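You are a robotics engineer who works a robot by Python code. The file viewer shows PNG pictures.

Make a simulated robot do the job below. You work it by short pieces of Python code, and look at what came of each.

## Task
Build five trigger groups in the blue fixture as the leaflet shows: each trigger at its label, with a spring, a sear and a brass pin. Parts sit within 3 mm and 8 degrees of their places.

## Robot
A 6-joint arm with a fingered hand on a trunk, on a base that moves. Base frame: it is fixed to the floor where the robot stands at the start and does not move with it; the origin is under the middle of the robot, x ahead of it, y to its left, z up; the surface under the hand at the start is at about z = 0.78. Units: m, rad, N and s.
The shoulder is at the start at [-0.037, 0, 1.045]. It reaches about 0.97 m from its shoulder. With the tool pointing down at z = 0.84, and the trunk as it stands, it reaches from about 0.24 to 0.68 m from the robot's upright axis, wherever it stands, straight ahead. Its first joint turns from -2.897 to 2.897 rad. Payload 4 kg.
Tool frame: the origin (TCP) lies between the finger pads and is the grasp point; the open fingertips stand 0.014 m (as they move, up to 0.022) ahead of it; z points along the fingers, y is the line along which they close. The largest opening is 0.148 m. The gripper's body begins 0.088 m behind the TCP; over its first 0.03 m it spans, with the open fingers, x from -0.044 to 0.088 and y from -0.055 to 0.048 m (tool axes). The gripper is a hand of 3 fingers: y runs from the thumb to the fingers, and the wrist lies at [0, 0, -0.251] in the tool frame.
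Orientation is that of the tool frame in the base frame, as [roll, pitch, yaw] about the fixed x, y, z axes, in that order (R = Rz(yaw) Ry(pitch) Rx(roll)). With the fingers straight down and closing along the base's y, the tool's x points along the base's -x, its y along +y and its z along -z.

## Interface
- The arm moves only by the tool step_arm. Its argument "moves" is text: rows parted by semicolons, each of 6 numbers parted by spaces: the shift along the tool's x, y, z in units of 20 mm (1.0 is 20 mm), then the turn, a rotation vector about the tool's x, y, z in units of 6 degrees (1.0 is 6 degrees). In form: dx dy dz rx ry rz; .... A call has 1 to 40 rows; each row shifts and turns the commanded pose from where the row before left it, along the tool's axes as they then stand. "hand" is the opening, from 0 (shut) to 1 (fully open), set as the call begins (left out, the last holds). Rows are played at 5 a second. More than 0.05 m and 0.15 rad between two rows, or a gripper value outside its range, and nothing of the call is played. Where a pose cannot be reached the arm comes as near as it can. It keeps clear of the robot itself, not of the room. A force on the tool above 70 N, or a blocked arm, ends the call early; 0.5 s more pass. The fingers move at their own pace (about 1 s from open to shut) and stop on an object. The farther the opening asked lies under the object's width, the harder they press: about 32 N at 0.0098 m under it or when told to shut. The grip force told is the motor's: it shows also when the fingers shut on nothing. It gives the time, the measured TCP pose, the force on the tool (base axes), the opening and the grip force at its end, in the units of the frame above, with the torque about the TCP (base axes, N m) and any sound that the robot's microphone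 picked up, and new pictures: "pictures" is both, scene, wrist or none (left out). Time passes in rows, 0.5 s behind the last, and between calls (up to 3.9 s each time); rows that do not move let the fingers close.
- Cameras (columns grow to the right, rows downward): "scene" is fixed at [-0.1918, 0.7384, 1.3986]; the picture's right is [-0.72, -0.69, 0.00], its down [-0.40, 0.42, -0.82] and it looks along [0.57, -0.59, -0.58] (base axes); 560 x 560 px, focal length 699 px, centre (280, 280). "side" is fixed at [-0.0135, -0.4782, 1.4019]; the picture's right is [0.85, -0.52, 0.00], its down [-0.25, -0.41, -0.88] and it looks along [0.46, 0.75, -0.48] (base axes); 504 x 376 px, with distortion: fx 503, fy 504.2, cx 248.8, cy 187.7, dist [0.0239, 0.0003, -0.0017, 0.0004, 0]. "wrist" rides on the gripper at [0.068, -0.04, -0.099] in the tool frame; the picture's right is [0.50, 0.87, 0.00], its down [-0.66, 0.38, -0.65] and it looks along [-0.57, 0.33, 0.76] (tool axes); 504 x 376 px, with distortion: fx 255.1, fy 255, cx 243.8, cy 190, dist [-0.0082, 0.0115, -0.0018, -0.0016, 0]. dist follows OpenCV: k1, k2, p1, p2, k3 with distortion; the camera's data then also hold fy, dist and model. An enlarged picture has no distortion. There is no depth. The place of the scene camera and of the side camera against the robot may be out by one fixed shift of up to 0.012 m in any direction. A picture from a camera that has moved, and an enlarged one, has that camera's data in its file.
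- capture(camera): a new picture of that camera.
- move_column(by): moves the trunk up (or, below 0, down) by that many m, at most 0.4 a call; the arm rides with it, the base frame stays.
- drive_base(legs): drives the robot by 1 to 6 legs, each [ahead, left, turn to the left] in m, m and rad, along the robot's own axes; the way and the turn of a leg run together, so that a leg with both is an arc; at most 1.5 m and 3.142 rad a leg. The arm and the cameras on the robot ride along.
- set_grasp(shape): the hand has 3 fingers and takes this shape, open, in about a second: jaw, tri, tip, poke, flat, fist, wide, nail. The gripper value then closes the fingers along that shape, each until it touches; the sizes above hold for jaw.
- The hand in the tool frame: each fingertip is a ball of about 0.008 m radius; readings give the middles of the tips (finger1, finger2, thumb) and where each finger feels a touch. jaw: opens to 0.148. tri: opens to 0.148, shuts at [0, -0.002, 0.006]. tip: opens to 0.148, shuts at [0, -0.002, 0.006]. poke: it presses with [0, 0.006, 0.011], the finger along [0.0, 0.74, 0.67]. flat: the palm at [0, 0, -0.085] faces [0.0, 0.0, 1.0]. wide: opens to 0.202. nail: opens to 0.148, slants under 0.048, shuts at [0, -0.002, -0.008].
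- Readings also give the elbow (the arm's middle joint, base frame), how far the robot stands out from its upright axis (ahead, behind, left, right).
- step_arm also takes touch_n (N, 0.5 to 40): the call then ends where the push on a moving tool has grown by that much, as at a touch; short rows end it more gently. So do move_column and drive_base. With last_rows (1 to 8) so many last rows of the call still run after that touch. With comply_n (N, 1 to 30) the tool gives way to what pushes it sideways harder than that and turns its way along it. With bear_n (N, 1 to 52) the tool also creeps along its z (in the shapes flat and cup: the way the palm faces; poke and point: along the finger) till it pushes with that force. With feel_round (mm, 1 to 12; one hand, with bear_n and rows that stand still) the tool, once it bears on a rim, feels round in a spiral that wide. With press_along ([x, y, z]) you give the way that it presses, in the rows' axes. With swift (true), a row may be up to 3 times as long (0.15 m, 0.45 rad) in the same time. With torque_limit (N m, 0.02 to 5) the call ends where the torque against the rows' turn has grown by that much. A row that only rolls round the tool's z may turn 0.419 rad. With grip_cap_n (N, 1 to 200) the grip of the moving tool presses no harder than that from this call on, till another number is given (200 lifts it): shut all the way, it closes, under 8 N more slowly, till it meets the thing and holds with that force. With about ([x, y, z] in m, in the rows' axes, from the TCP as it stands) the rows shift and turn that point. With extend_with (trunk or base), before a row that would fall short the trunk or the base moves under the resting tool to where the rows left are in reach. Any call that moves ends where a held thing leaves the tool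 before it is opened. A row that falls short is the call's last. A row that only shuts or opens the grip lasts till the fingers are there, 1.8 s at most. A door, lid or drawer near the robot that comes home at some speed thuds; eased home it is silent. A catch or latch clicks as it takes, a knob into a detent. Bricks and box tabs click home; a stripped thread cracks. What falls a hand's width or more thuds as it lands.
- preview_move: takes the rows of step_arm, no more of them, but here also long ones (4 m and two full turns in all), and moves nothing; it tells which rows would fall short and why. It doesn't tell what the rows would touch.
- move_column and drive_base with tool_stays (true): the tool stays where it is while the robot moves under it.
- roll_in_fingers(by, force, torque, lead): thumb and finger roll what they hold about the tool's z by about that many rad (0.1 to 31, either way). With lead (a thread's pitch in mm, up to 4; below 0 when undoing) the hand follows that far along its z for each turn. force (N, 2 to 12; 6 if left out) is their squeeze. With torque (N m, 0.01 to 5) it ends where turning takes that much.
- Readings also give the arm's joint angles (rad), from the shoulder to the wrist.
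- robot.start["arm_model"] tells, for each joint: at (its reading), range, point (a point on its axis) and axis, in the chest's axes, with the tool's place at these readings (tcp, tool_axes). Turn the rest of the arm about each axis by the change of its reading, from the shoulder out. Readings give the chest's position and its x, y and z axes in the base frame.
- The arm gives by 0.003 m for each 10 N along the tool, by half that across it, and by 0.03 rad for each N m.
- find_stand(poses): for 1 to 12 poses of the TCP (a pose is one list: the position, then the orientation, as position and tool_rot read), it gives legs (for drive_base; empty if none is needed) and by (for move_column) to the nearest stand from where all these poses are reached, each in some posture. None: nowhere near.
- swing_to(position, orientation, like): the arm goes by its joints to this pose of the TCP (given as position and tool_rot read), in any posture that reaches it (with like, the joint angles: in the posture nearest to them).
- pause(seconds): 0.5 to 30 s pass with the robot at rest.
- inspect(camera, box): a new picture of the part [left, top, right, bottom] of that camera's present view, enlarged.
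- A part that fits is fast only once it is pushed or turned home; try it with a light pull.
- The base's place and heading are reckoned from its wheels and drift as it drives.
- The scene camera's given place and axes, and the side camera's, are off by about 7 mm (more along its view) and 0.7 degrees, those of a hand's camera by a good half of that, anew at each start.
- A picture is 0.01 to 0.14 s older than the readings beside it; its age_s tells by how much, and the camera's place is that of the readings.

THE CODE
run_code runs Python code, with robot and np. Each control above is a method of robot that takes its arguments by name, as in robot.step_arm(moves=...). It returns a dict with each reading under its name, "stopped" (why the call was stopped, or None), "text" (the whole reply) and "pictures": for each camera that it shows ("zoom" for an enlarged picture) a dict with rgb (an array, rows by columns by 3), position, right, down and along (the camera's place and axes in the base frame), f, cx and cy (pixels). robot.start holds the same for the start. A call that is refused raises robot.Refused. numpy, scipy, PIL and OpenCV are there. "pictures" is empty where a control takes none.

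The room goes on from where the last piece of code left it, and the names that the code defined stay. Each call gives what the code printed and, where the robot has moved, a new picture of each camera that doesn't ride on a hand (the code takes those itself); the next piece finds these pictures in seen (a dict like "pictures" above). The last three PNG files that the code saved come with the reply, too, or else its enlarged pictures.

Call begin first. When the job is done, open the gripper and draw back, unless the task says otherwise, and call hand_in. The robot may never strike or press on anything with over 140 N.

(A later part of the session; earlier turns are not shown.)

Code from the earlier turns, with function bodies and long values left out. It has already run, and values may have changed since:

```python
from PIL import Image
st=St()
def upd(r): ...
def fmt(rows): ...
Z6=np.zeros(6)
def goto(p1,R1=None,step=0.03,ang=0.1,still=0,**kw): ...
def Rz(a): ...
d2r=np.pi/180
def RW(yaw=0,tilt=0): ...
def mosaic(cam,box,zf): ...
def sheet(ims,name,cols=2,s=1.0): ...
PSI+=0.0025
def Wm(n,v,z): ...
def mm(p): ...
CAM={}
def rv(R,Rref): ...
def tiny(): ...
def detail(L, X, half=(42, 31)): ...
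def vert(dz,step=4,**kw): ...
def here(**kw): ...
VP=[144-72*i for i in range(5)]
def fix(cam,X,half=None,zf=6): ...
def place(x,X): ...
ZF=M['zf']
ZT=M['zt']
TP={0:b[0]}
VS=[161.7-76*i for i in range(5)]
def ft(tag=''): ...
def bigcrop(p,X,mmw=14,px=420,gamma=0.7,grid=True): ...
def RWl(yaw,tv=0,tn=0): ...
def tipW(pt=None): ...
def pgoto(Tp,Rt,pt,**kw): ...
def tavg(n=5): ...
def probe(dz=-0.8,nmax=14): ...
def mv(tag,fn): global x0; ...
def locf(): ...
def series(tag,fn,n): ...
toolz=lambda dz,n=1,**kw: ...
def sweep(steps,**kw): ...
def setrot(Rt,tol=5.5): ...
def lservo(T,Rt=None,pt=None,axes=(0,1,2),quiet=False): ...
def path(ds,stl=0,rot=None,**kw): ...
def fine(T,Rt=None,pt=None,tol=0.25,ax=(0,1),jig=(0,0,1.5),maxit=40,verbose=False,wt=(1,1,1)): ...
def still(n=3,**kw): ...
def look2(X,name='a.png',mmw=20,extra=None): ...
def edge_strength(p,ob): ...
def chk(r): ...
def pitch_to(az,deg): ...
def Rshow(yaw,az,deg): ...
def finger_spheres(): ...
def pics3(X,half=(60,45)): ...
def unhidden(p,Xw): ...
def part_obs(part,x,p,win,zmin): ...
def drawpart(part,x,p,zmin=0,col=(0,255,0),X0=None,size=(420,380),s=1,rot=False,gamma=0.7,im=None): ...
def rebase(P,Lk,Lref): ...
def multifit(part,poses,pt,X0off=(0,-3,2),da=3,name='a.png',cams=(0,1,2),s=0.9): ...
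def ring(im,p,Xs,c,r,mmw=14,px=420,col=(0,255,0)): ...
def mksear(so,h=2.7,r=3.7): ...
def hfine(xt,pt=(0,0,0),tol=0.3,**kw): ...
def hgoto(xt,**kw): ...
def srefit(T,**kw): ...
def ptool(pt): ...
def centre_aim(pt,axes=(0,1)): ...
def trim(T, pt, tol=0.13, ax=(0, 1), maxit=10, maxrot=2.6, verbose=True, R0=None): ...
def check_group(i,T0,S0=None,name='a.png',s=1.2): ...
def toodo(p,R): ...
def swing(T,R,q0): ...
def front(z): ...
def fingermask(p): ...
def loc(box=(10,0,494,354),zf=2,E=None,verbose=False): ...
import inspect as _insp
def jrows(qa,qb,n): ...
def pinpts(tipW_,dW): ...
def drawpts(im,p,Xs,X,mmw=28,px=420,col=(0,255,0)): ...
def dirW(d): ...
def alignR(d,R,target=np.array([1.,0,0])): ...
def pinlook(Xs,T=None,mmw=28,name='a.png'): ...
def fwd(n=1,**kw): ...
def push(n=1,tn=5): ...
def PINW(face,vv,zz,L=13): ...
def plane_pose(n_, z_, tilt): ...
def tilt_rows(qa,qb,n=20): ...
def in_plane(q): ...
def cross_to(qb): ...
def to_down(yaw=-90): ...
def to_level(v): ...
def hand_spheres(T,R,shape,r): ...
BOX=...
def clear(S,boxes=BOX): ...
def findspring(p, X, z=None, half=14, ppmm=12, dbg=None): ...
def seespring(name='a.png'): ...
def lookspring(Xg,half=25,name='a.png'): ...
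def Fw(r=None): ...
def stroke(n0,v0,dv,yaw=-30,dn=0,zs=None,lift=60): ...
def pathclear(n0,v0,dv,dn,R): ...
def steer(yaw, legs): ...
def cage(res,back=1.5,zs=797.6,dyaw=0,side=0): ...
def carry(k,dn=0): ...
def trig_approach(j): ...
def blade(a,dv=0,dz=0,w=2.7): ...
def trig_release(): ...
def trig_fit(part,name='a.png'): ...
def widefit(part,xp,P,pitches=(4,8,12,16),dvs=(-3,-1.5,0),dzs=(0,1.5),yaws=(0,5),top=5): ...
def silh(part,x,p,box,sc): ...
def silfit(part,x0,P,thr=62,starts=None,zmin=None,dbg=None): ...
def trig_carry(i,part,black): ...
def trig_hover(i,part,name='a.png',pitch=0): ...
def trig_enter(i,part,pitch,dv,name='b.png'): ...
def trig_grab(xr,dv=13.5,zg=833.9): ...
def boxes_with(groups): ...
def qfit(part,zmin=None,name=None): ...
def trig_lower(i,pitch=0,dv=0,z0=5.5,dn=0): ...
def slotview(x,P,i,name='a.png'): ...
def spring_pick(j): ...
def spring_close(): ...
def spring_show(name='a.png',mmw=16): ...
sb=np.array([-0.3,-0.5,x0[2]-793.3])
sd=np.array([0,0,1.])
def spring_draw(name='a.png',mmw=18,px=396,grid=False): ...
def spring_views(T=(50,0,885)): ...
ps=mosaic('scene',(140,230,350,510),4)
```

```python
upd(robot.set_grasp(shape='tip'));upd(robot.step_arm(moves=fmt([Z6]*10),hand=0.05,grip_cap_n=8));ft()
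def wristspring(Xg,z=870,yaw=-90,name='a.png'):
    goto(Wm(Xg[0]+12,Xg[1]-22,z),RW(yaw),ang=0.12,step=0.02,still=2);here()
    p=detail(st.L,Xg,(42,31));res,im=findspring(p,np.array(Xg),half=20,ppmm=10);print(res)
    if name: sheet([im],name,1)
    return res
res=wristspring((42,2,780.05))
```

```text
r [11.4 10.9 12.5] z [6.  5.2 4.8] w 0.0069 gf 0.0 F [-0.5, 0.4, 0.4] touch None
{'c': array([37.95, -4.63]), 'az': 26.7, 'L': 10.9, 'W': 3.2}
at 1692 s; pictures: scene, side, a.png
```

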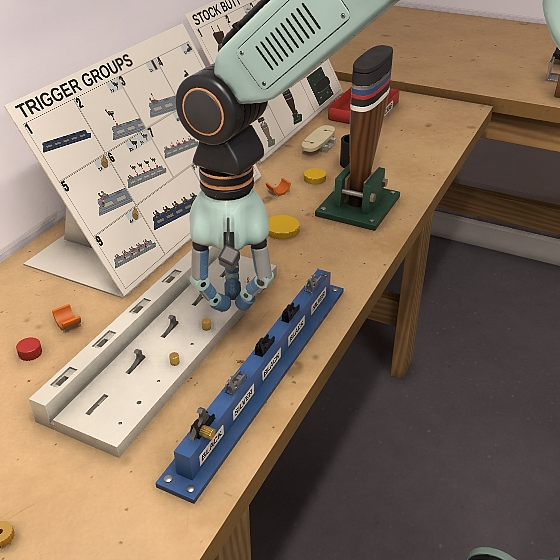

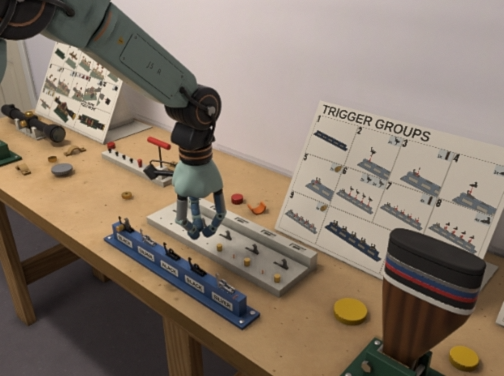

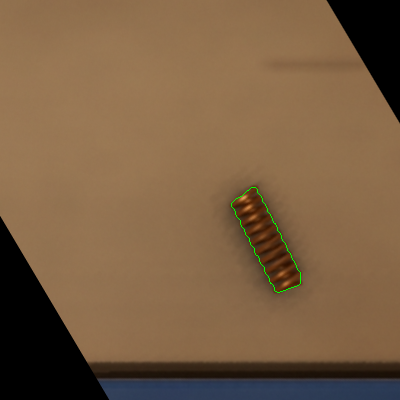

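```python
for g in (1,2,3,4):
    BOX['t%d'%g]=(-6,6,VP[g]-18,VP[g]+17,ZF,ZF+12.5);BOX['h%d'%g]=(-6,-2.5,VP[g]+10,VP[g]+22,ZF,ZF+28)
BOX['pins']=(95,107,-190,60,ZT,809.6)
def mc(T,R,r,shape='tip'):
    c_=clear(hand_spheres(T,R,shape,r));return {k:float(v) for k,v in c_.items() if v<6}
def stroke2(T0,T1,yaw,zs=796.4,lift=60):
    Rs=RW(yaw);T0=np.array(T0,float);T1=np.array(T1,float);print(mc((*T0,zs),Rs,10.6),mc((*T1,zs),Rs,10.6))
    goto(Wm(*T0,865),Rs,step=0.015,ang=0.12);r=goto(Wm(*T0,810),Rs,step=0.006,touch_n=4);assert not r['stopped'],r['stopped']
    x=lservo((*T0,zs+6),Rs,quiet=True);r=vert(-6,step=1.2,stl=2,touch_n=4);x=here()
    if r['stopped'] or r.get('touch'): print('touch on the way down',x.round(2),r['stopped'],r.get('touch'))
    else:
        if x[2]>zs+0.55: vert(-0.8,stl=1);x=here()
        e=T1-x[:2];k=max(1,int(round(np.linalg.norm(e)/1.5)));r=path([(*(e/k),0)]*k,stl=1,touch_n=4);x2=here()
        print('from',x.round(1),'to',x2.round(1),r['stopped'],Fw(),r.get('touch'))
        path([(*(-e/np.linalg.norm(e)),0)])
    vert(4,step=1);vert(lift,step=12,stl=1)
upd(robot.step_arm(moves=fmt([Z6]*4),hand=0.12));upd(robot.step_arm(moves=fmt([Z6]*6),hand=0.035));ft()
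c=res['c'];a=(res['az']+90)*d2r;u=np.array([np.cos(a),np.sin(a)]);ax_=np.array([u[1],-u[0]])
T0=c+u*(7.0-10.5)+ax_*0.8;print(T0)
stroke2(T0,T0-u*13,res['az']-60)
res=wristspring((43,-14,780.05))
```

```text
r [ 9.   9.1 10.2] z [6.  6.1 6.1] w 0.0055 gf 0.1 F [0.2, -0.5, -0.5] touch None
[40.23731361 -7.39734466]
{'block': 1.3, 'plate': -0.0} {'plate': 5.4}
from [ 40.6  -7.5 796.3] to [ 46.8 -19.  796.8] None [-0.1 -0.4  0.4] None
{'c': array([ 42.17, -13.12]), 'az': 28.0, 'L': 11.0, 'W': 3.3}
at 1711 s; pictures: scene, side, a.png
```

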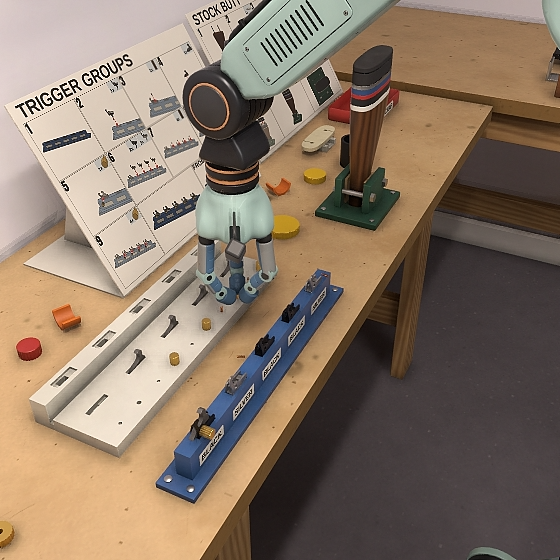

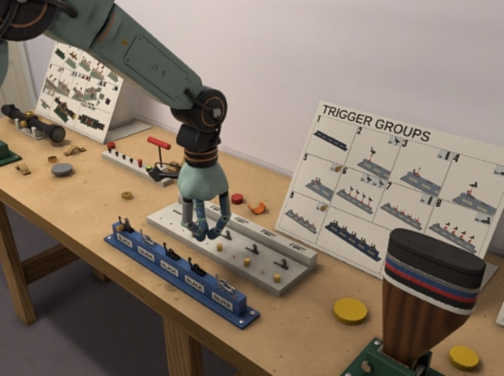

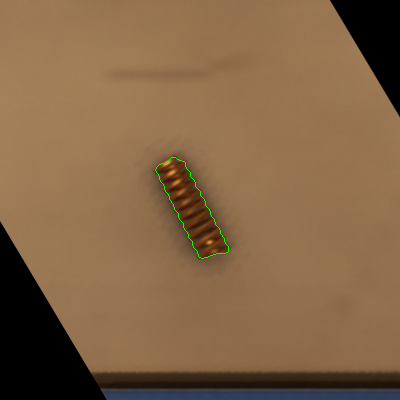

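```python
def endpinch(res,off=3.0,al=0.5,zs=797.2,cap=3,hand=0.045,dyaw=-60,zb=0):
    c=res['c'];a=(res['az']+90)*d2r;u=np.array([np.cos(a),np.sin(a)]);ax_=np.array([u[1],-u[0]]);T0=c+u*off+ax_*al;Rs=RW(res['az']+dyaw);print(T0.round(2),mc((*T0,zs),Rs,11.3))
    upd(robot.step_arm(moves=fmt([Z6]*3),hand=0.12));upd(robot.step_arm(moves=fmt([Z6]*5),hand=hand))
    goto(Wm(*T0,865),Rs,step=0.015,ang=0.12);r=goto(Wm(*T0,zs+14),Rs,step=0.006,touch_n=4);assert not r['stopped'],r['stopped']
    x=fine((*T0,zs+6),Rs,None,0.4);r=vert(round(zs-x[2])+1,step=1.2,stl=2,touch_n=4);x=here()
    for k in range(3):
        if x[2]>zs+0.5 and not r['stopped'] and not r.get('touch'): r=vert(-0.7,touch_n=4,stl=2);x=here()
    print('down',x.round(2),r['stopped'],r.get('touch'));ft()
    return x
x=endpinch(res)
if not st.r.get('touch'):
    still(8,hand=0.0,grip_cap_n=3);ft();still(3);ft()
tiny()
```

```text
[ 41.2  -10.24] {'block': 2.8, 'plate': 1.1}
fine 3 err [ 0.18 -0.04 -0.44] [-1.5  4.1 -0.9]
down [ 40.91 -10.14 796.68] None None
 r [11.4 11.2 11. ] z [5.1 6.5 6.7] w 0.0074 gf 0.0 F [-0.1, 0.4, -0.2] touch None
 r [8.1 8.  5.9] z [6.3 7.1 5.7] w 0.0 gf 3.1 F [-0.6, 0.4, 1.3] touch None
 r [8.1 8.  5.9] z [6.3 7.1 5.7] w 0.0 gf 3.2 F [0.6, 0.1, 1.9] touch None
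at 1731 s; pictures: scene, side, t.png
```

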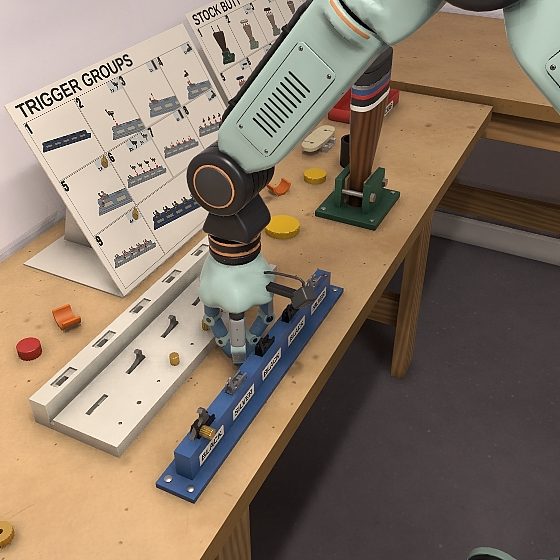

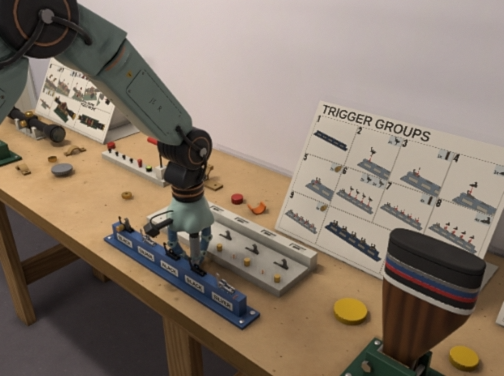

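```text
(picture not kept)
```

```python
vert(2,step=0.7,stl=2);ft();vert(3,step=1);vert(62,step=12,stl=1)
res=wristspring((42,-12,780.05))
```

```text
r [8.1 8.  5. ] z [6.3 7.1 7.6] w 0.0 gf 2.9 F [0.9, 0.1, -0.2] touch None
{'c': array([ 41.76, -12.68]), 'az': 28.5, 'L': 11.1, 'W': 3.3}
at 1737 s; pictures: scene, side, a.png
```

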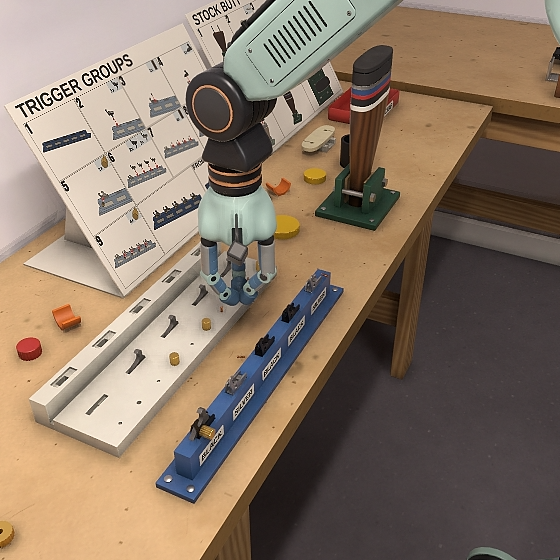

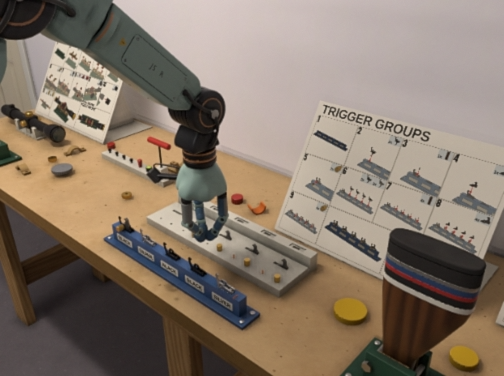

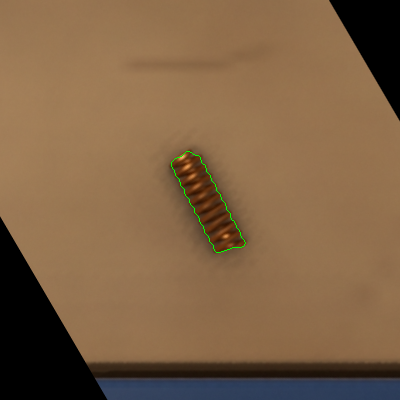

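```python
def cage2(res,yaw,off=0.5,al=0.0,zs=796.9):
    c=res['c'];a=(res['az']+90)*d2r;u=np.array([np.cos(a),np.sin(a)]);ax_=np.array([u[1],-u[0]]);T0=c+u*off+ax_*al;Rs=RW(yaw)
    cl=mc((*T0,zs),Rs,7);print('cage',T0.round(2),cl);assert min(list(cl.values())+[9])>0
    goto(Wm(*T0,865),Rs,step=0.02,ang=0.14);r=goto(Wm(*T0,zs+12),Rs,step=0.008,touch_n=4);assert not r['stopped'],r['stopped']
    x=fine((*T0,zs+6),Rs,None,0.6);r=vert(round(zs-x[2])+1,step=1.2,stl=2,touch_n=5);x=here()
    for k in range(3):
        if x[2]>zs+0.5 and not r['stopped']: r=vert(-0.7,touch_n=4,stl=2);x=here()
    print('down',x.round(2),r['stopped'],r.get('touch'),Fw());return x
def slide(dn,dv):
    e=np.array([dn,dv,0.]);k=max(1,int(round(np.linalg.norm(e)/1.3)))
    while k>0:
        m=min(k,12);r=path([e/max(1,int(round(np.linalg.norm(e)/1.3)))]*m,touch_n=5);k-=m
        if r['stopped']: print('stopped',r['stopped']);break
    x=here();print('slid to',x.round(2),Fw(),r.get('touch'));return x
def liftoff(): vert(4,step=1);vert(62,step=14,stl=1)
still(5,hand=0.0,grip_cap_n=4)
cage2(res,-26,off=0.0,al=0.8);x=slide(0,-40);liftoff()
res=wristspring((46,-36,780.05))
```

```text
cage [ 42.46 -12.3 ] {'block': 4.6, 'plate': 4.0, 't2': 4.2}
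fine 1 err [0.09 0.48 0.21] [ 0.5 -0.5  1.3]
down [ 42.15 -12.74 796.88] None None [-0.1 -0.2  0. ]
slid to [ 42.8  -54.69 797.22] [ 0.1  0.7 -0.5] None
{'c': array([ 49.63, -24.97]), 'az': 36.2, 'L': 10.9, 'W': 3.2}
at 1760 s; pictures: scene, side, a.png
```

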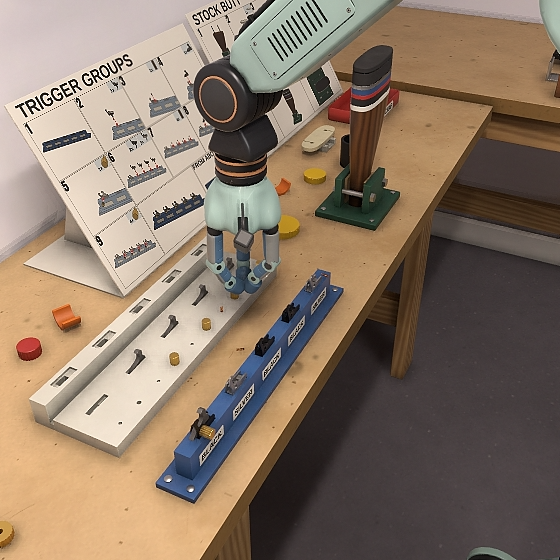

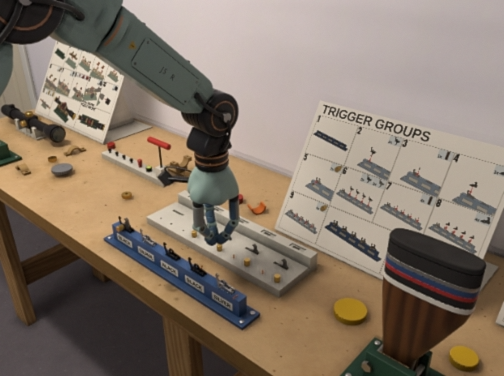

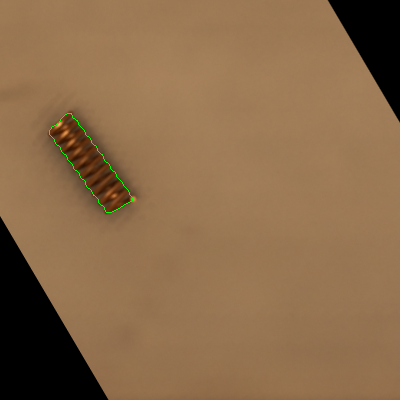

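```python
x=endpinch(res,off=2.9,al=0.0,zs=796.6,hand=0.035)
still(8,hand=0.0,grip_cap_n=3);ft()
c=res['c'].copy();az=res['az'];k=12;dth=-(az+2)/k
for j in range(k):
    a0=(az+90+dth*j)*d2r;a1=a0+dth*d2r;d_=2.9*(np.array([np.cos(a1),np.sin(a1)])-np.array([np.cos(a0),np.sin(a0)]))
    r=path([(*d_,0)],rot=(0,0,dth*d2r*1e3),touch_n=5)
    if r['stopped'] or r.get('touch'): print(j,r['stopped'],r.get('touch'),Fw())
    if r['stopped']: break
x=here();print(x.round(2),Fw(),rv(st.vR,RW(-62)));ft()
liftoff();res=wristspring((50,-25,780.05))
```

```text
[ 47.92 -22.63] {'tray': 4.3}
fine 3 err [0.32 0.01 0.12] [-0.2 -0.2  1.4]
down [ 47.78 -22.66 796.46] None None
 r [10.2 10.6  9.4] z [4.9 5.9 5.5] w 0.0055 gf 0.1 F [0.5, -0.1, 0.7] touch None
 r [8.1 7.2 7. ] z [7.  7.1 6.6] w 0.0 gf 3.1 F [0.1, -0.3, 2.0] touch None
[ 49.26 -22.25 796.89] [0.  0.4 3.2] [-1.55096172  2.57073059  1.0357611 ]
 r [8.1 7.2 7. ] z [7.  7.1 6.6] w 0.0 gf 2.9 F [-0.1, 0.4, 3.2] touch None
{'c': array([ 48.22, -23.92]), 'az': 34.4, 'L': 10.9, 'W': 3.2}
at 1790 s; pictures: scene, side, a.png
```

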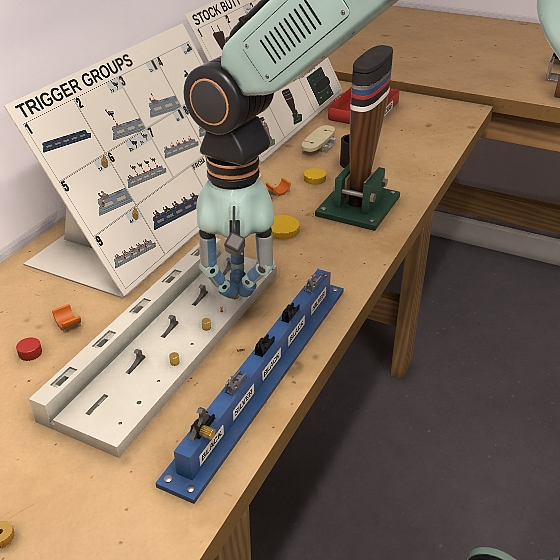

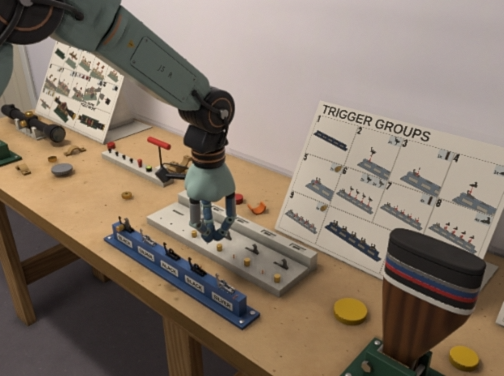

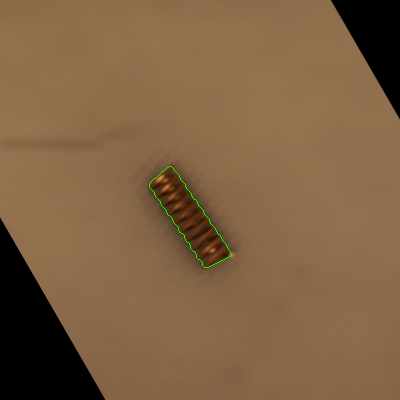

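```python
for yaw in (-5,0,4,10,15):
    ok=[n_ for n_ in np.arange(40,70,0.5) if all((lambda c_:c_['tray']>=2.6 and min(v for k,v in c_.items() if k!='tray')>=0.0)(clear(hand_spheres((n_,v_,797.0),RW(yaw),'tip',7))) for v_ in np.arange(-200,-20,6))]
    print(yaw,min(ok),max(ok))
cage2(res,0,off=-0.6,al=1.5);slide(4.0,-6)
path([(0,-0.5,0)]*2,rot=(0,0,5*d2r*1e3));x=slide(0,-33);liftoff()
res=wristspring((53,-52,780.05))
```

```text
-5 48.0 55.5
0 50.0 56.0
4 51.0 57.0
10 52.5 58.0
15 53.5 59.0
cage [ 49.8  -23.57] {'block': 2.2, 't2': -0.0}
Traceback (most recent call last):
  File "code207", line 4, in <module>
    cage2(res,0,off=-0.6,al=1.5);slide(4.0,-6)
    ~~~~~^^^^^^^^^^^^^^^^^^^^^^^
  File "code205", line 3, in cage2
    cl=mc((*T0,zs),Rs,7);print('cage',T0.round(2),cl);assert min(list(cl.values())+[9])>0
                                                             ^^^^^^^^^^^^^^^^^^^^^^^^^^^^
AssertionError
at 1790 s; pictures: none, as the robot has not moved
```

```python
cage2(res,-5,off=-0.6,al=1.5);slide(4.0,-6)
path([(0,-0.5,0)],rot=(0,0,5*d2r*1e3));path([(0,-0.5,0)],rot=(0,0,5*d2r*1e3));x=slide(0,-33);liftoff()
res=wristspring((53,-52,780.05))
```

```text
cage [ 49.8  -23.57] {'block': 3.6, 't2': 1.7}
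fine 1 err [ 0.06  0.08 -0.55] [-2.9  1.3  1.8]
down [ 49.99 -24.49 796.66] None None [-0.2  0.4 -0.3]
slid to [ 53.23 -29.31 796.49] [0.7 0.6 0. ] None
slid to [ 53.41 -63.36 796.95] [-0.   0.2 -0.1] None
{'c': array([ 53.91, -55.31]), 'az': 55.8, 'L': 10.9, 'W': 3.2}
at 1815 s; pictures: scene, side, a.png
```

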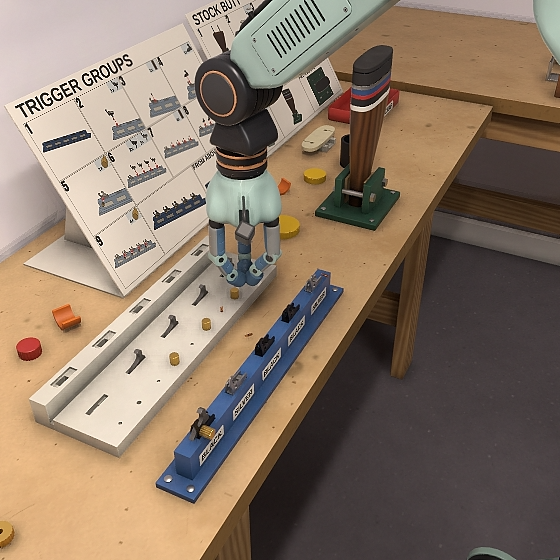

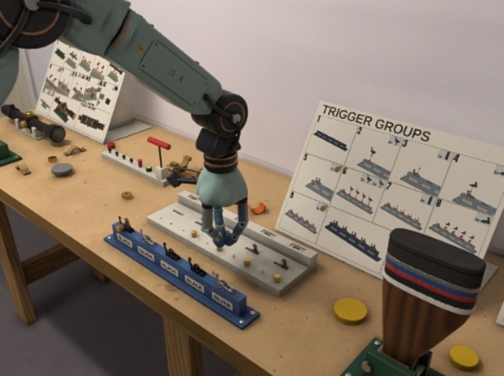

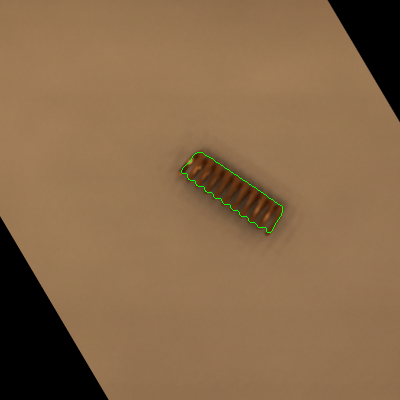

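```python
def lane(yaw,v0,v1):
    ok=[n_ for n_ in np.arange(40,70,0.5) if all((lambda c_:c_['tray']>=2.6 and min(v for k,v in c_.items() if k!='tray')>=0.0)(clear(hand_spheres((n_,v_,797.0),RW(yaw),'tip',7))) for v_ in np.arange(min(v0,v1),max(v0,v1)+1,6))]
    return (min(ok),max(ok)) if ok else (99,0)
def auto_stroke(res,L_=30):
    c=res['c'];az=res['az']%180;d=np.array([np.cos(az*d2r),np.sin(az*d2r)]);T0=c+1.5*d+0.4*np.array([d[1],-d[0]])*(1 if az<85 else 0)
    best=None
    for dy in (0,4,-4,8,-8,12,-12,16,-16,20,-20):
        yaw=az-30+dy;lo,hi=lane(yaw,T0[1],T0[1]-L_)
        if lo+0.2<=T0[0]<=hi: best=yaw;break
    assert best is not None,'no lane'
    yaw=best if best<45 else best-120
    n1=np.clip(56 if az<75 else 53,lo+0.7,hi-0.7)
    Rs=RW(yaw);print('az',az,'yaw',round(yaw,1),'lane',lo,hi,'start',T0.round(1))
    goto(Wm(*T0,865),Rs,step=0.02,ang=0.14);r=goto(Wm(*T0,810),Rs,step=0.008,touch_n=4);assert not r['stopped'],r['stopped']
    zs=797.4;x=fine((*T0,zs+6),Rs,None,0.55);r=vert(round(zs-x[2])+1,step=1.2,stl=2,touch_n=5);x=here()
    for k in range(3):
        if x[2]>zs+0.4 and not r['stopped']: r=vert(-0.7,touch_n=4,stl=2);x=here()
    print('down',x.round(2),r['stopped'],r.get('touch'),Fw());assert not r['stopped']
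    x=slide(n1-x[0],-L_);liftoff()
    r2=wristspring((x[0]-1,x[1]+9,780.05));return r2
for k in range(2):
    res=auto_stroke(res)
    if res is None or not 9.5<res['L']<12.5: break
```

```text
az 55.8 yaw 21.8 lane 54.5 60.5 start [ 55.1 -54.3]
weak loc {'n': 215, 'med': 0.3539740135081733, 'inl': 0.7255813953488373, 'x': array([ 0.08, -1.07, -0.07,  0.78,  1.62,  0.3 ]), 'sd': array([0.08, 0.22, 0.17, 0.96, 1.1 , 0.65]), 'score': 21.789980592911956}
weak loc {'n': 214, 'med': 0.3373440296465775, 'inl': 0.7102803738317757, 'x': array([ 0.32, -0.54, -0.48,  0.71,  0.79, -0.11]), 'sd': array([0.07, 0.22, 0.17, 0.96, 1.01, 0.57]), 'score': 23.04649512160009}
weak loc {'n': 206, 'med': 0.33695194205854617, 'inl': 0.7427184466019418, 'x': array([ 0.26, -0.57, -0.5 ,  0.69,  0.92, -0.07]), 'sd': array([0.07, 0.19, 0.17, 0.95, 1.01, 0.57]), 'score': 22.489342315126535}
fine 1 err [ 0.48 -0.09 -0.22] [ 1.2  1.3 -0.8]
weak loc {'n': 209, 'med': 0.38732450642002064, 'inl': 0.7464114832535885, 'x': array([ 0.62, -0.65,  0.22,  1.31,  0.77,  0.08]), 'sd': array([0.07, 0.23, 0.16, 0.99, 1.04, 0.56]), 'score': 21.871900617587038}
down [ 55.01 -53.72 797.55] None None [-0.8 -0.8  0.3]
weak loc {'n': 188, 'med': 0.35342476183223087, 'inl': 0.723404255319149, 'x': array([ 0.97, -0.18,  0.89, -0.28,  0.83, -1.23]), 'sd': array([0.09, 0.13, 0.12, 0.9 , 0.88, 0.73]), 'score': 22.965155476727062}
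slid to [ 56.33 -83.41 798.32] [-0.2  0.1  0.3] None
{'c': array([ 53.07, -78.35]), 'az': 67.2, 'L': 11.0, 'W': 3.2}
az 67.2 yaw -74.8 lane 53.5 59.0 start [ 54.  -77.1]
fine 1 err [-0.22 -0.38 -0.39] [ 3.4 -3.9 -0.1]
down [ 54.31 -76.8  797.7 ] None None [-0.3 -0.2  0.2]
slid to [  55.31 -107.19  798.24] [0.5 0.4 0.2] None
{'c': array([  49.91, -102.08]), 'az': 72.5, 'L': 11.2, 'W': 3.2}
at 1856 s; pictures: scene, side, a.png
```

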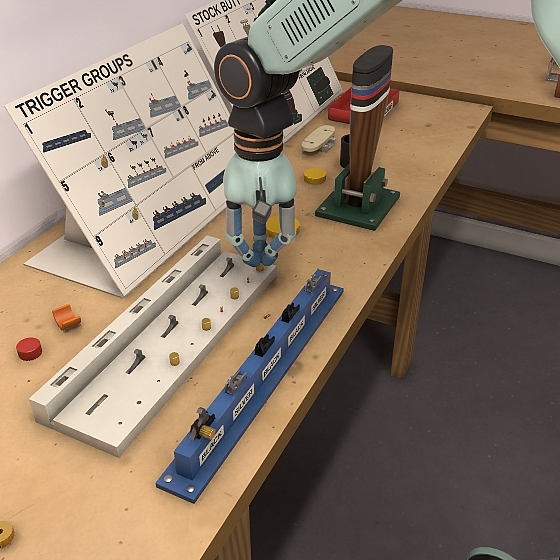

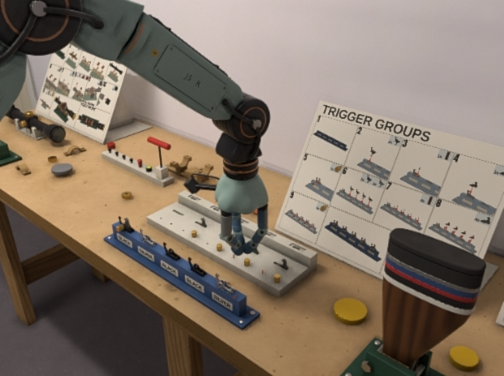

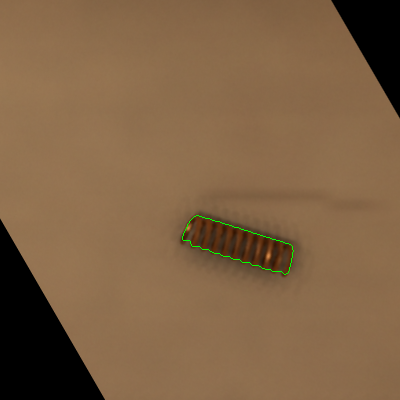

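```python
def slide(dn,dv,dz=0):
    e=np.array([dn,dv,dz]);n_=max(1,int(round(np.linalg.norm(e)/1.3)));k=n_
    while k>0:
        m=min(k,12);r=path([e/n_]*m,touch_n=5);k-=m
        if r['stopped']: print('stopped',r['stopped']);break
    x=here();print('slid to',x.round(2),Fw(),r.get('touch'));return x
def auto_stroke(res,L_=30,zs=797.0):
    c=res['c'];az=res['az']%180;d=np.array([np.cos(az*d2r),np.sin(az*d2r)]);T0=c+1.5*d+0.4*np.array([d[1],-d[0]])*(1 if az<85 else 0)
    best=None
    for dy in (4,0,8,-4,12,-8,16,-12,20,24):
        yaw=az-30+dy;lo,hi=lane(yaw,T0[1],T0[1]-L_)
        if lo+0.2<=T0[0]<=hi: best=yaw;break
    assert best is not None,'no lane'
    yaw=best-120
    n1=np.clip(56,lo+0.7,hi-0.7)
    Rs=RW(yaw);print('az',az,'yaw',round(yaw,1),'lane',lo,hi,'start',T0.round(1))
    goto(Wm(*T0,865),Rs,step=0.02,ang=0.14);r=goto(Wm(*T0,810),Rs,step=0.008,touch_n=4);assert not r['stopped'],r['stopped']
    x=fine((*T0,zs+6),Rs,None,0.55);r=vert(round(zs-x[2])+1,step=1.2,stl=2,touch_n=5);x=here()
    for k in range(3):
        if x[2]>zs+0.45 and not r['stopped']: r=vert(-0.7,touch_n=4,stl=2);x=here()
    print('down',x.round(2),r['stopped'],r.get('touch'),Fw());assert not r['stopped']
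    x=slide(n1-x[0],-L_,-0.3);liftoff()
    r2=wristspring((x[0]-2,x[1]+8,780.05));return r2
for k in range(3):
    res=auto_stroke(res)
    if res is None or not 9.5<res['L']<12.5: break
```

```text
az 72.5 yaw -61.5 lane 50.5 56.5 start [  50.7 -100.8]
fine 1 err [-0.07 -0.4  -0.53] [ 2.1  0.4 -1.1]
down [  50.67 -100.37  796.7 ] None None [ 0.2  0.1 -0.1]
slid to [  56.88 -130.7   797.22] [-0.3 -0.   0.2] None
{'c': array([  55.23, -130.35]), 'az': 77.1, 'L': 11.2, 'W': 3.2}
az 77.1 yaw -68.9 lane 52.5 57.5 start [  56. -129.]
fine 1 err [-0.34  0.2   0.26] [ 1.3 -1.2  3.1]
down [  56.07 -129.15  797.06] None None [-0.1 -0.2 -0.7]
slid to [  55.9  -159.05  797.51] [-0.8 -0.7  0.9] None
{'c': array([  52.87, -157.93]), 'az': 81.2, 'L': 11.3, 'W': 3.3}
az 81.2 yaw -64.8 lane 48.5 57.0 start [  53.5 -156.5]
fine 1 err [-0.25  0.05  0.24] [ 1.3 -0.2 -3.1]
down [  53.88 -156.55  797.18] None None [ 0.1 -0.2 -0.3]
slid to [  54.92 -186.05  797.49] [ 0.1  0.3 -0.2] None
{'c': array([  51.96, -185.33]), 'az': 85.1, 'L': 11.4, 'W': 3.3}
at 1911 s; pictures: scene, side, a.png
```

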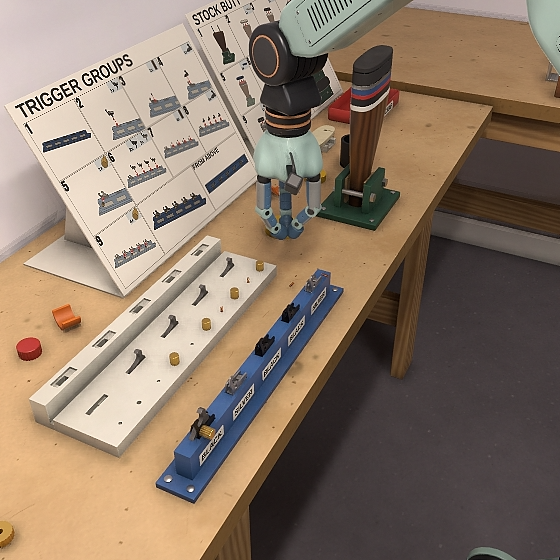

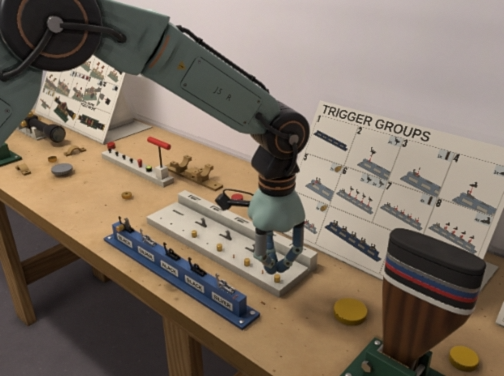

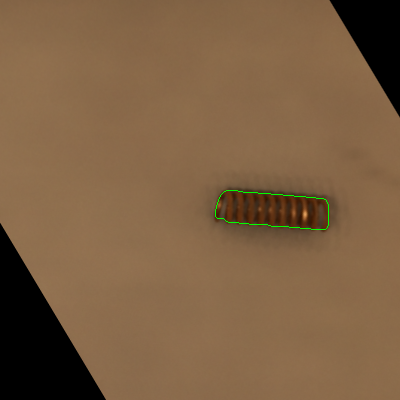

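```python
def scene_pt(u,v,z,cam='scene'):
    C,R=CAM[cam];f0,cx0,cy0={'scene':(699,280,280),'side':(503,248.8,187.7)}[cam];d=R@np.array([(u-cx0)/f0,(v-cy0)/f0,1]);s=(z*1e-3-C[2])/d[2];return mm(C+d*s).round(0)
print('disc',scene_pt(282,224,786),scene_pt(350,309,786,'side'),'disc edge',scene_pt(300,226,786),'stand',scene_pt(315,212,785),scene_pt(374,226,785),scene_pt(399,193,785))
BOX['disc']=(100,145,-300,-255,770,790)
for v_ in (-225,-235,-245):
    for yaw in (-95,85): print(v_,yaw,mc((50,v_,779.4),RW(yaw),14.5,'nail'))
tiny()
```

```text
disc [ 137. -326.  786.] [ 136. -317.  786.] disc edge [ 107. -333.  786.] stand [ 104. -388.  785.] [  -2. -389.  785.] [  -3. -516.  785.]
-225 -95 {'tray': 0.9}
-225 85 {'plate': 2.9}
-235 -95 {'tray': 2.1}
-235 85 {'plate': 2.9}
-245 -95 {}
-245 85 {'plate': 4.2, 'disc': 5.5}
at 1911 s; pictures: t.png
```

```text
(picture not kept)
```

```python
BOX['disc']=(106,168,-352,-290,770,790);BOX['stand']=(-5,110,-520,-386,770,1040)
for L_ in (32,33):
    res=auto_stroke(res,L_)
    if res is None or not 9.5<res['L']<12.5: break
print(mc((*res['c'],779.4),RW(res['az']%180-180),14.5,'nail'))
```

```text
az 85.1 yaw -60.9 lane 41.5 56.5 start [  52.1 -183.8]
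fine 1 err [ 0.09 -0.11  0.05] [ 2.8 -3.1 -1. ]
down [  53.29 -183.38  796.98] None None [ 0.5 -0.5 -0.2]
weak loc {'n': 41, 'med': 0.08462640181403953, 'inl': 0.926829268292683, 'x': array([ 1.21,  0.33,  0.64,  0.08,  0.11, -0.56]), 'sd': array([0.17, 0.15, 0.32, 1.91, 1.84, 1.86]), 'score': 8.129968005067925}
slid to [  56.35 -215.3   797.17] [-0.3 -0.3  0.2] None
{'c': array([  54.06, -214.64]), 'az': 88.7, 'L': 11.3, 'W': 3.5}
az 88.7 yaw -57.3 lane 40.0 69.5 start [  54.1 -213.1]
weak loc {'n': 37, 'med': 0.09211352468894035, 'inl': 1.0, 'x': array([-0.61,  0.33,  0.62,  0.31, -0.11, -0.02]), 'sd': array([0.21, 0.31, 0.36, 1.87, 1.88, 1.87]), 'score': 6.808401803199899}
weak loc {'n': 48, 'med': 0.13163096177000091, 'inl': 0.9166666666666666, 'x': array([-0.69,  0.4 ,  0.69,  0.43, -0.39, -0.62]), 'sd': array([0.18, 0.14, 0.32, 1.84, 1.74, 1.83]), 'score': 7.861372569875574}
weak loc {'n': 48, 'med': 0.11540944103156589, 'inl': 0.9375, 'x': array([-0.7 ,  0.4 ,  0.71,  0.4 , -0.35, -0.63]), 'sd': array([0.17, 0.14, 0.32, 1.84, 1.74, 1.83]), 'score': 7.921950799891344}
weak loc {'n': 46, 'med': 0.09990409985514168, 'inl': 0.9347826086956522, 'x': array([ 0.13,  0.15,  1.11,  0.4 , -0.3 , -0.49]), 'sd': array([0.18, 0.14, 0.35, 1.88, 1.85, 1.83]), 'score': 7.538148858829192}
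weak loc {'n': 46, 'med': 0.08381810560046316, 'inl': 0.9347826086956522, 'x': array([ 0.84,  0.72,  1.09,  0.39, -0.3 , -0.68]), 'sd': array([0.16, 0.14, 0.32, 1.85, 1.73, 1.81]), 'score': 7.837480602948412}
weak loc {'n': 44, 'med': 0.09517410539159765, 'inl': 1.0, 'x': array([ 0.49,  0.55,  0.65,  0.07, -0.08, -0.17]), 'sd': array([0.18, 0.1 , 0.34, 1.88, 1.81, 1.25]), 'score': 8.490989654018815}
fine 1 err [-0.48  0.35 -0.49] [ 0.3 -4.2 -0.2]
weak loc {'n': 44, 'med': 0.13561833581637867, 'inl': 0.9772727272727273, 'x': array([-0.66,  0.2 ,  1.05,  0.43, -0.45, -0.71]), 'sd': array([0.2 , 0.13, 0.35, 1.9 , 1.86, 1.7 ]), 'score': 7.261713474180903}
weak loc {'n': 45, 'med': 0.13607935840670649, 'inl': 0.9555555555555556, 'x': array([ 0.34,  1.39, -0.57, -0.24,  0.11, -0.79]), 'sd': array([0.17, 0.14, 0.3 , 1.85, 1.71, 1.72]), 'score': 7.923437451300032}
weak loc {'n': 45, 'med': 0.11606615856803097, 'inl': 0.9111111111111111, 'x': array([ 0.69,  0.26, -0.62, -0.2 ,  0.2 , -0.58]), 'sd': array([0.17, 0.14, 0.3 , 1.84, 1.69, 1.75]), 'score': 7.900593724510146}
weak loc {'n': 45, 'med': 0.11358898595605801, 'inl': 1.0, 'x': array([-1.12,  1.79, -0.58, -0.29, -0.06, -0.83]), 'sd': array([0.16, 0.13, 0.29, 1.82, 1.66, 1.6 ]), 'score': 8.455362979501484}
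down [  54.54 -213.06  796.86] None None [0.1 0.1 0.1]
weak loc {'n': 25, 'med': 0.11646596763201429, 'inl': 1.0, 'x': array([ 0.1 , -0.42,  0.65,  0.29, -0.32, -0.14]), 'sd': array([0.42, 0.43, 0.45, 1.91, 1.89, 1.94]), 'score': 5.627327133379971}
slid to [  55.29 -245.49  796.69] [-0.1  0.1  0.1] None
weak loc {'n': 48, 'med': 0.043318490730615174, 'inl': 1.0, 'x': array([ 1.14, -1.19,  0.56, -0.06, -0.3 , -0.56]), 'sd': array([0.36, 0.2 , 0.51, 1.91, 1.95, 1.53]), 'score': 8.058758471831455}
{'c': array([  54.55, -246.18]), 'az': -89.5, 'L': 11.5, 'W': 3.3}
{}
at 1949 s; pictures: scene, side, a.png
```

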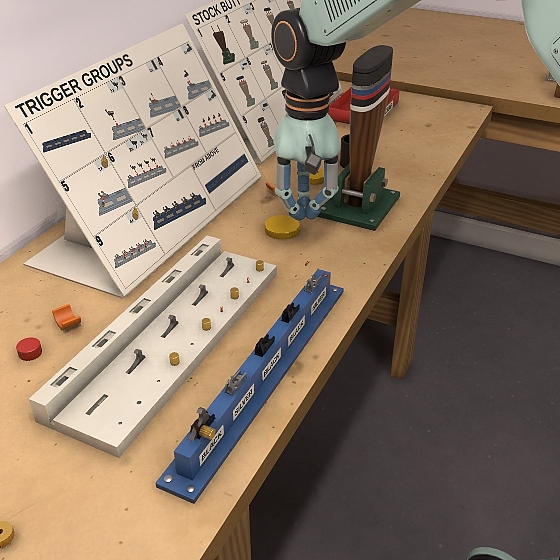

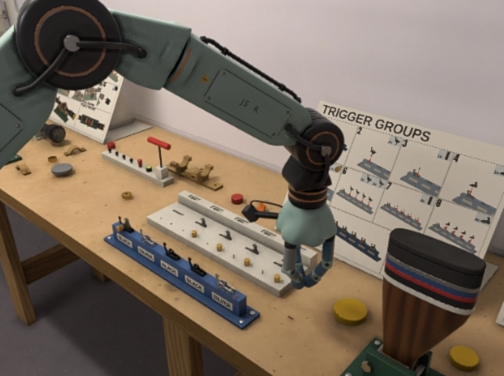

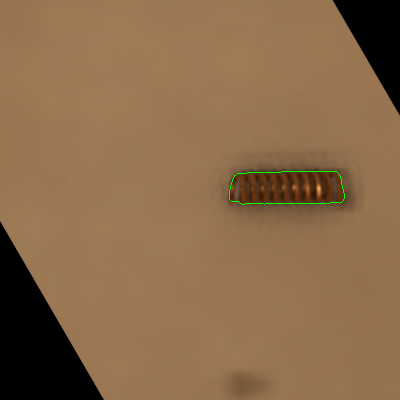

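```python
goto(Wm(60,-100,935),RW(-90),ang=0.14)
upd(robot.set_grasp(shape='nail'));upd(robot.step_arm(moves=fmt([Z6]*8),hand=0.07,grip_cap_n=8));ft()
def spring_pick(j,zg=802.2):
    Rg=RW(-90);T=np.array([101,VS[j],zg])
    goto(Wm(101,VS[j],850),Rg,ang=0.12,hand=0.07);r=goto(Wm(101,VS[j],822),Rg,step=0.006,touch_n=4,still=1);x=here()
    Xq=np.array([101,VS[j],804.7])
    x=fine((101,VS[j],zg+8),Rg,None,0.28)
    r=vert(round(T[2]-x[2])+1,step=2,touch_n=4,stl=2);x=here()
    for k in range(6):
        if x[2]>T[2]+0.5 and not r['stopped']: r=vert(-0.6,touch_n=4,stl=2);x=here()
    print('at',(x-T).round(2),r['stopped'],r.get('touch'))
    pw=detail(st.L,Xq);im=bigcrop(pw,Xq,20,360,grid=False);ring(im,pw,Xq,Xq,1.65,20,360);sheet([im],'b.png',1)
    return x-T
e=spring_pick(3)
if np.abs(e[:2]).max()<0.55 and -0.7<e[2]<0.55 and not st.r.get('touch'):
    x0=spring_close();sb=np.array([-0.3,-0.5,x0[2]-793.3]);sd=np.array([0,0,1.]);print(sb)
    chk(goto(Wm(101,VS[3],868),RW(-90),step=0.005,still=1));here();spring_show()
```

```text
r [15.  13.3 12.6] z [-8.6 -7.8 -8. ] w 0.0105 gf 0.0 F [-0.5, -0.6, 0.9] touch None
fine 12 err [ 0.02 -0.2   0.21] [-0.2 -1.7  2.6]
at [0.14 0.17 0.24] None None
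 r [7.8 6.8 6.2] z [-7.5 -7.  -8.1] w 0.0004 gf 3.8 F [-0.4, -1.1, 1.6] touch [[2.0, 2.5, -1.3], None, [-0.4, -1.4, -1.3]]
tips r [7.8 6.8 6.2] z [-7.2 -7.  -8.1] w 0.0004 gf 4.1 F [ 0.6 -0.3  0.1] touch [None, None, [-2.4, -0.8, -0.8]]
[-0.3        -0.5         9.14739564]
at 1981 s; pictures: scene, side, b.png, a.png
```

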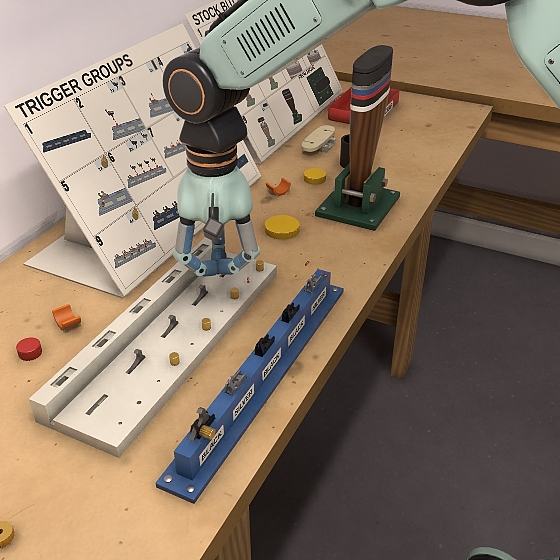

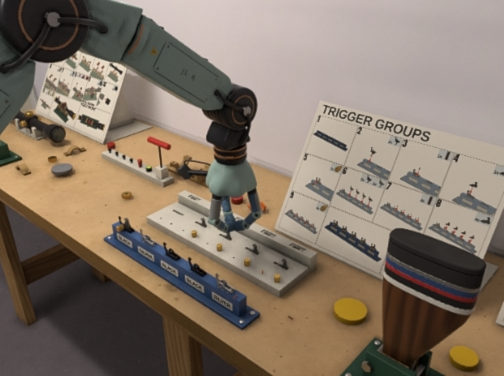

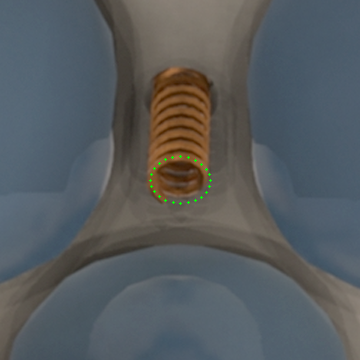

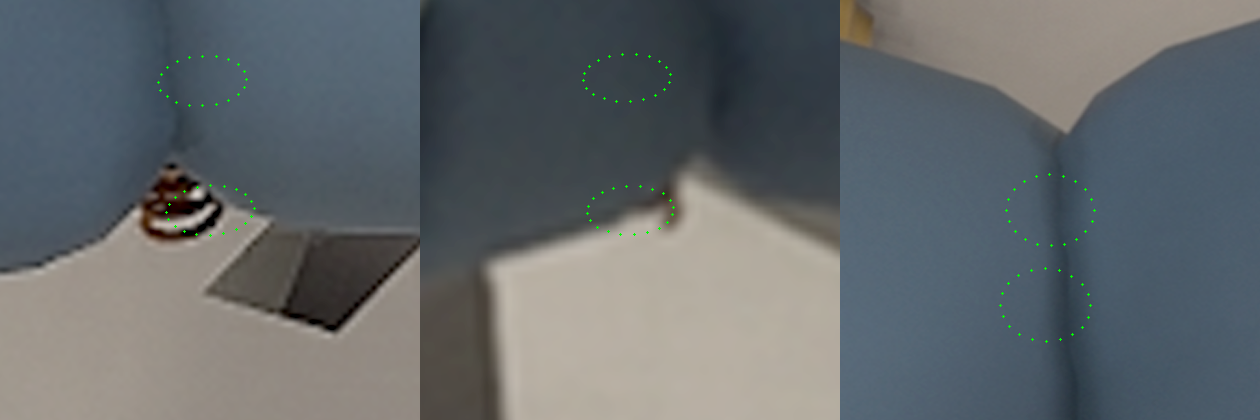

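```python
def well(i): return place(TP[i],np.array([0,-3.3,4.0]))
def spring_to(i,yaw=-120,zh=17):
    w=well(i);Rt=Rz(PSI)@RWl(yaw,0,4);st.Rt=Rt
    print(mc(mm(Wm(*(w+[0,0,-2]))-Rt@(sb*1e-3)),Rt,7,'nail'))
    chk(pgoto((w[0]+25,w[1],ZF+45),Rt,sb,step=0.008,ang=0.05));chk(pgoto((w[0],w[1],ZF+40),Rt,sb,step=0.006,ang=0.05));chk(pgoto((w[0],w[1],ZF+zh),Rt,sb,step=0.005,touch_n=4,still=1))
    here();print(tipW(sb)-w,st.L['info']['n'],st.r.get('touch'))
sb=np.array([-0.2,-0.3,9.3])
spring_to(3);spring_show()
```

```text
{'t3': -2.3, 'h3': 1.5, 'h4': 0.7}
[ 1.091951    0.21908886 11.67601198] 108 None
at 1986 s; pictures: scene, side, a.png
```

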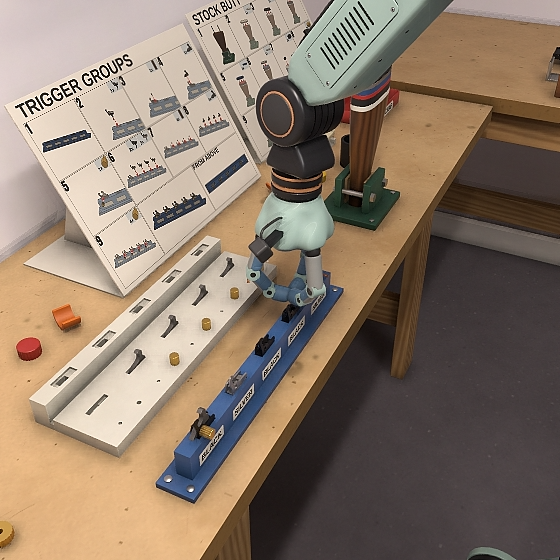

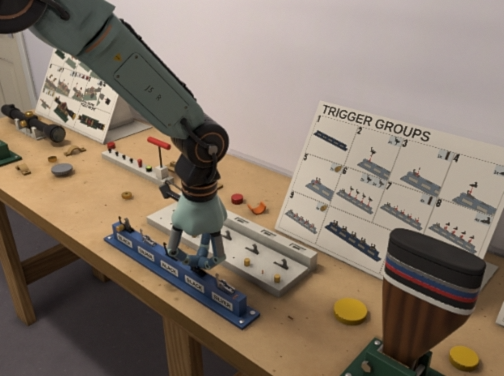

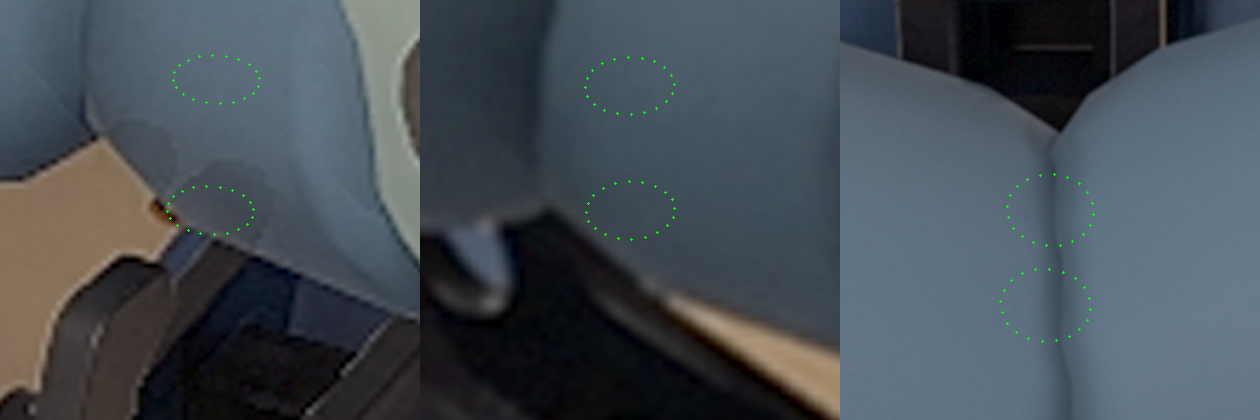

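```python
def spring_look(i,name='a.png'):
    x=mm(st.L['vp'])
    if x[2]<ZF+45: chk(goto(Wm(x[0],x[1],ZF+48),step=0.006))
    chk(goto(Wm(22,VP[i]-3,ZF+50),Rshow(-95,180,24),step=0.006,ang=0.05,still=1));here();X=tipW(sb)
    st.allp=[fix(c_,X,half=(22,22)) for c_ in ('scene','side')];spring_draw(name,16,480,grid=True);print(st.r.get('touch'))
spring_look(3)
```

```text
None
at 1991 s; pictures: scene, side, a.png
```

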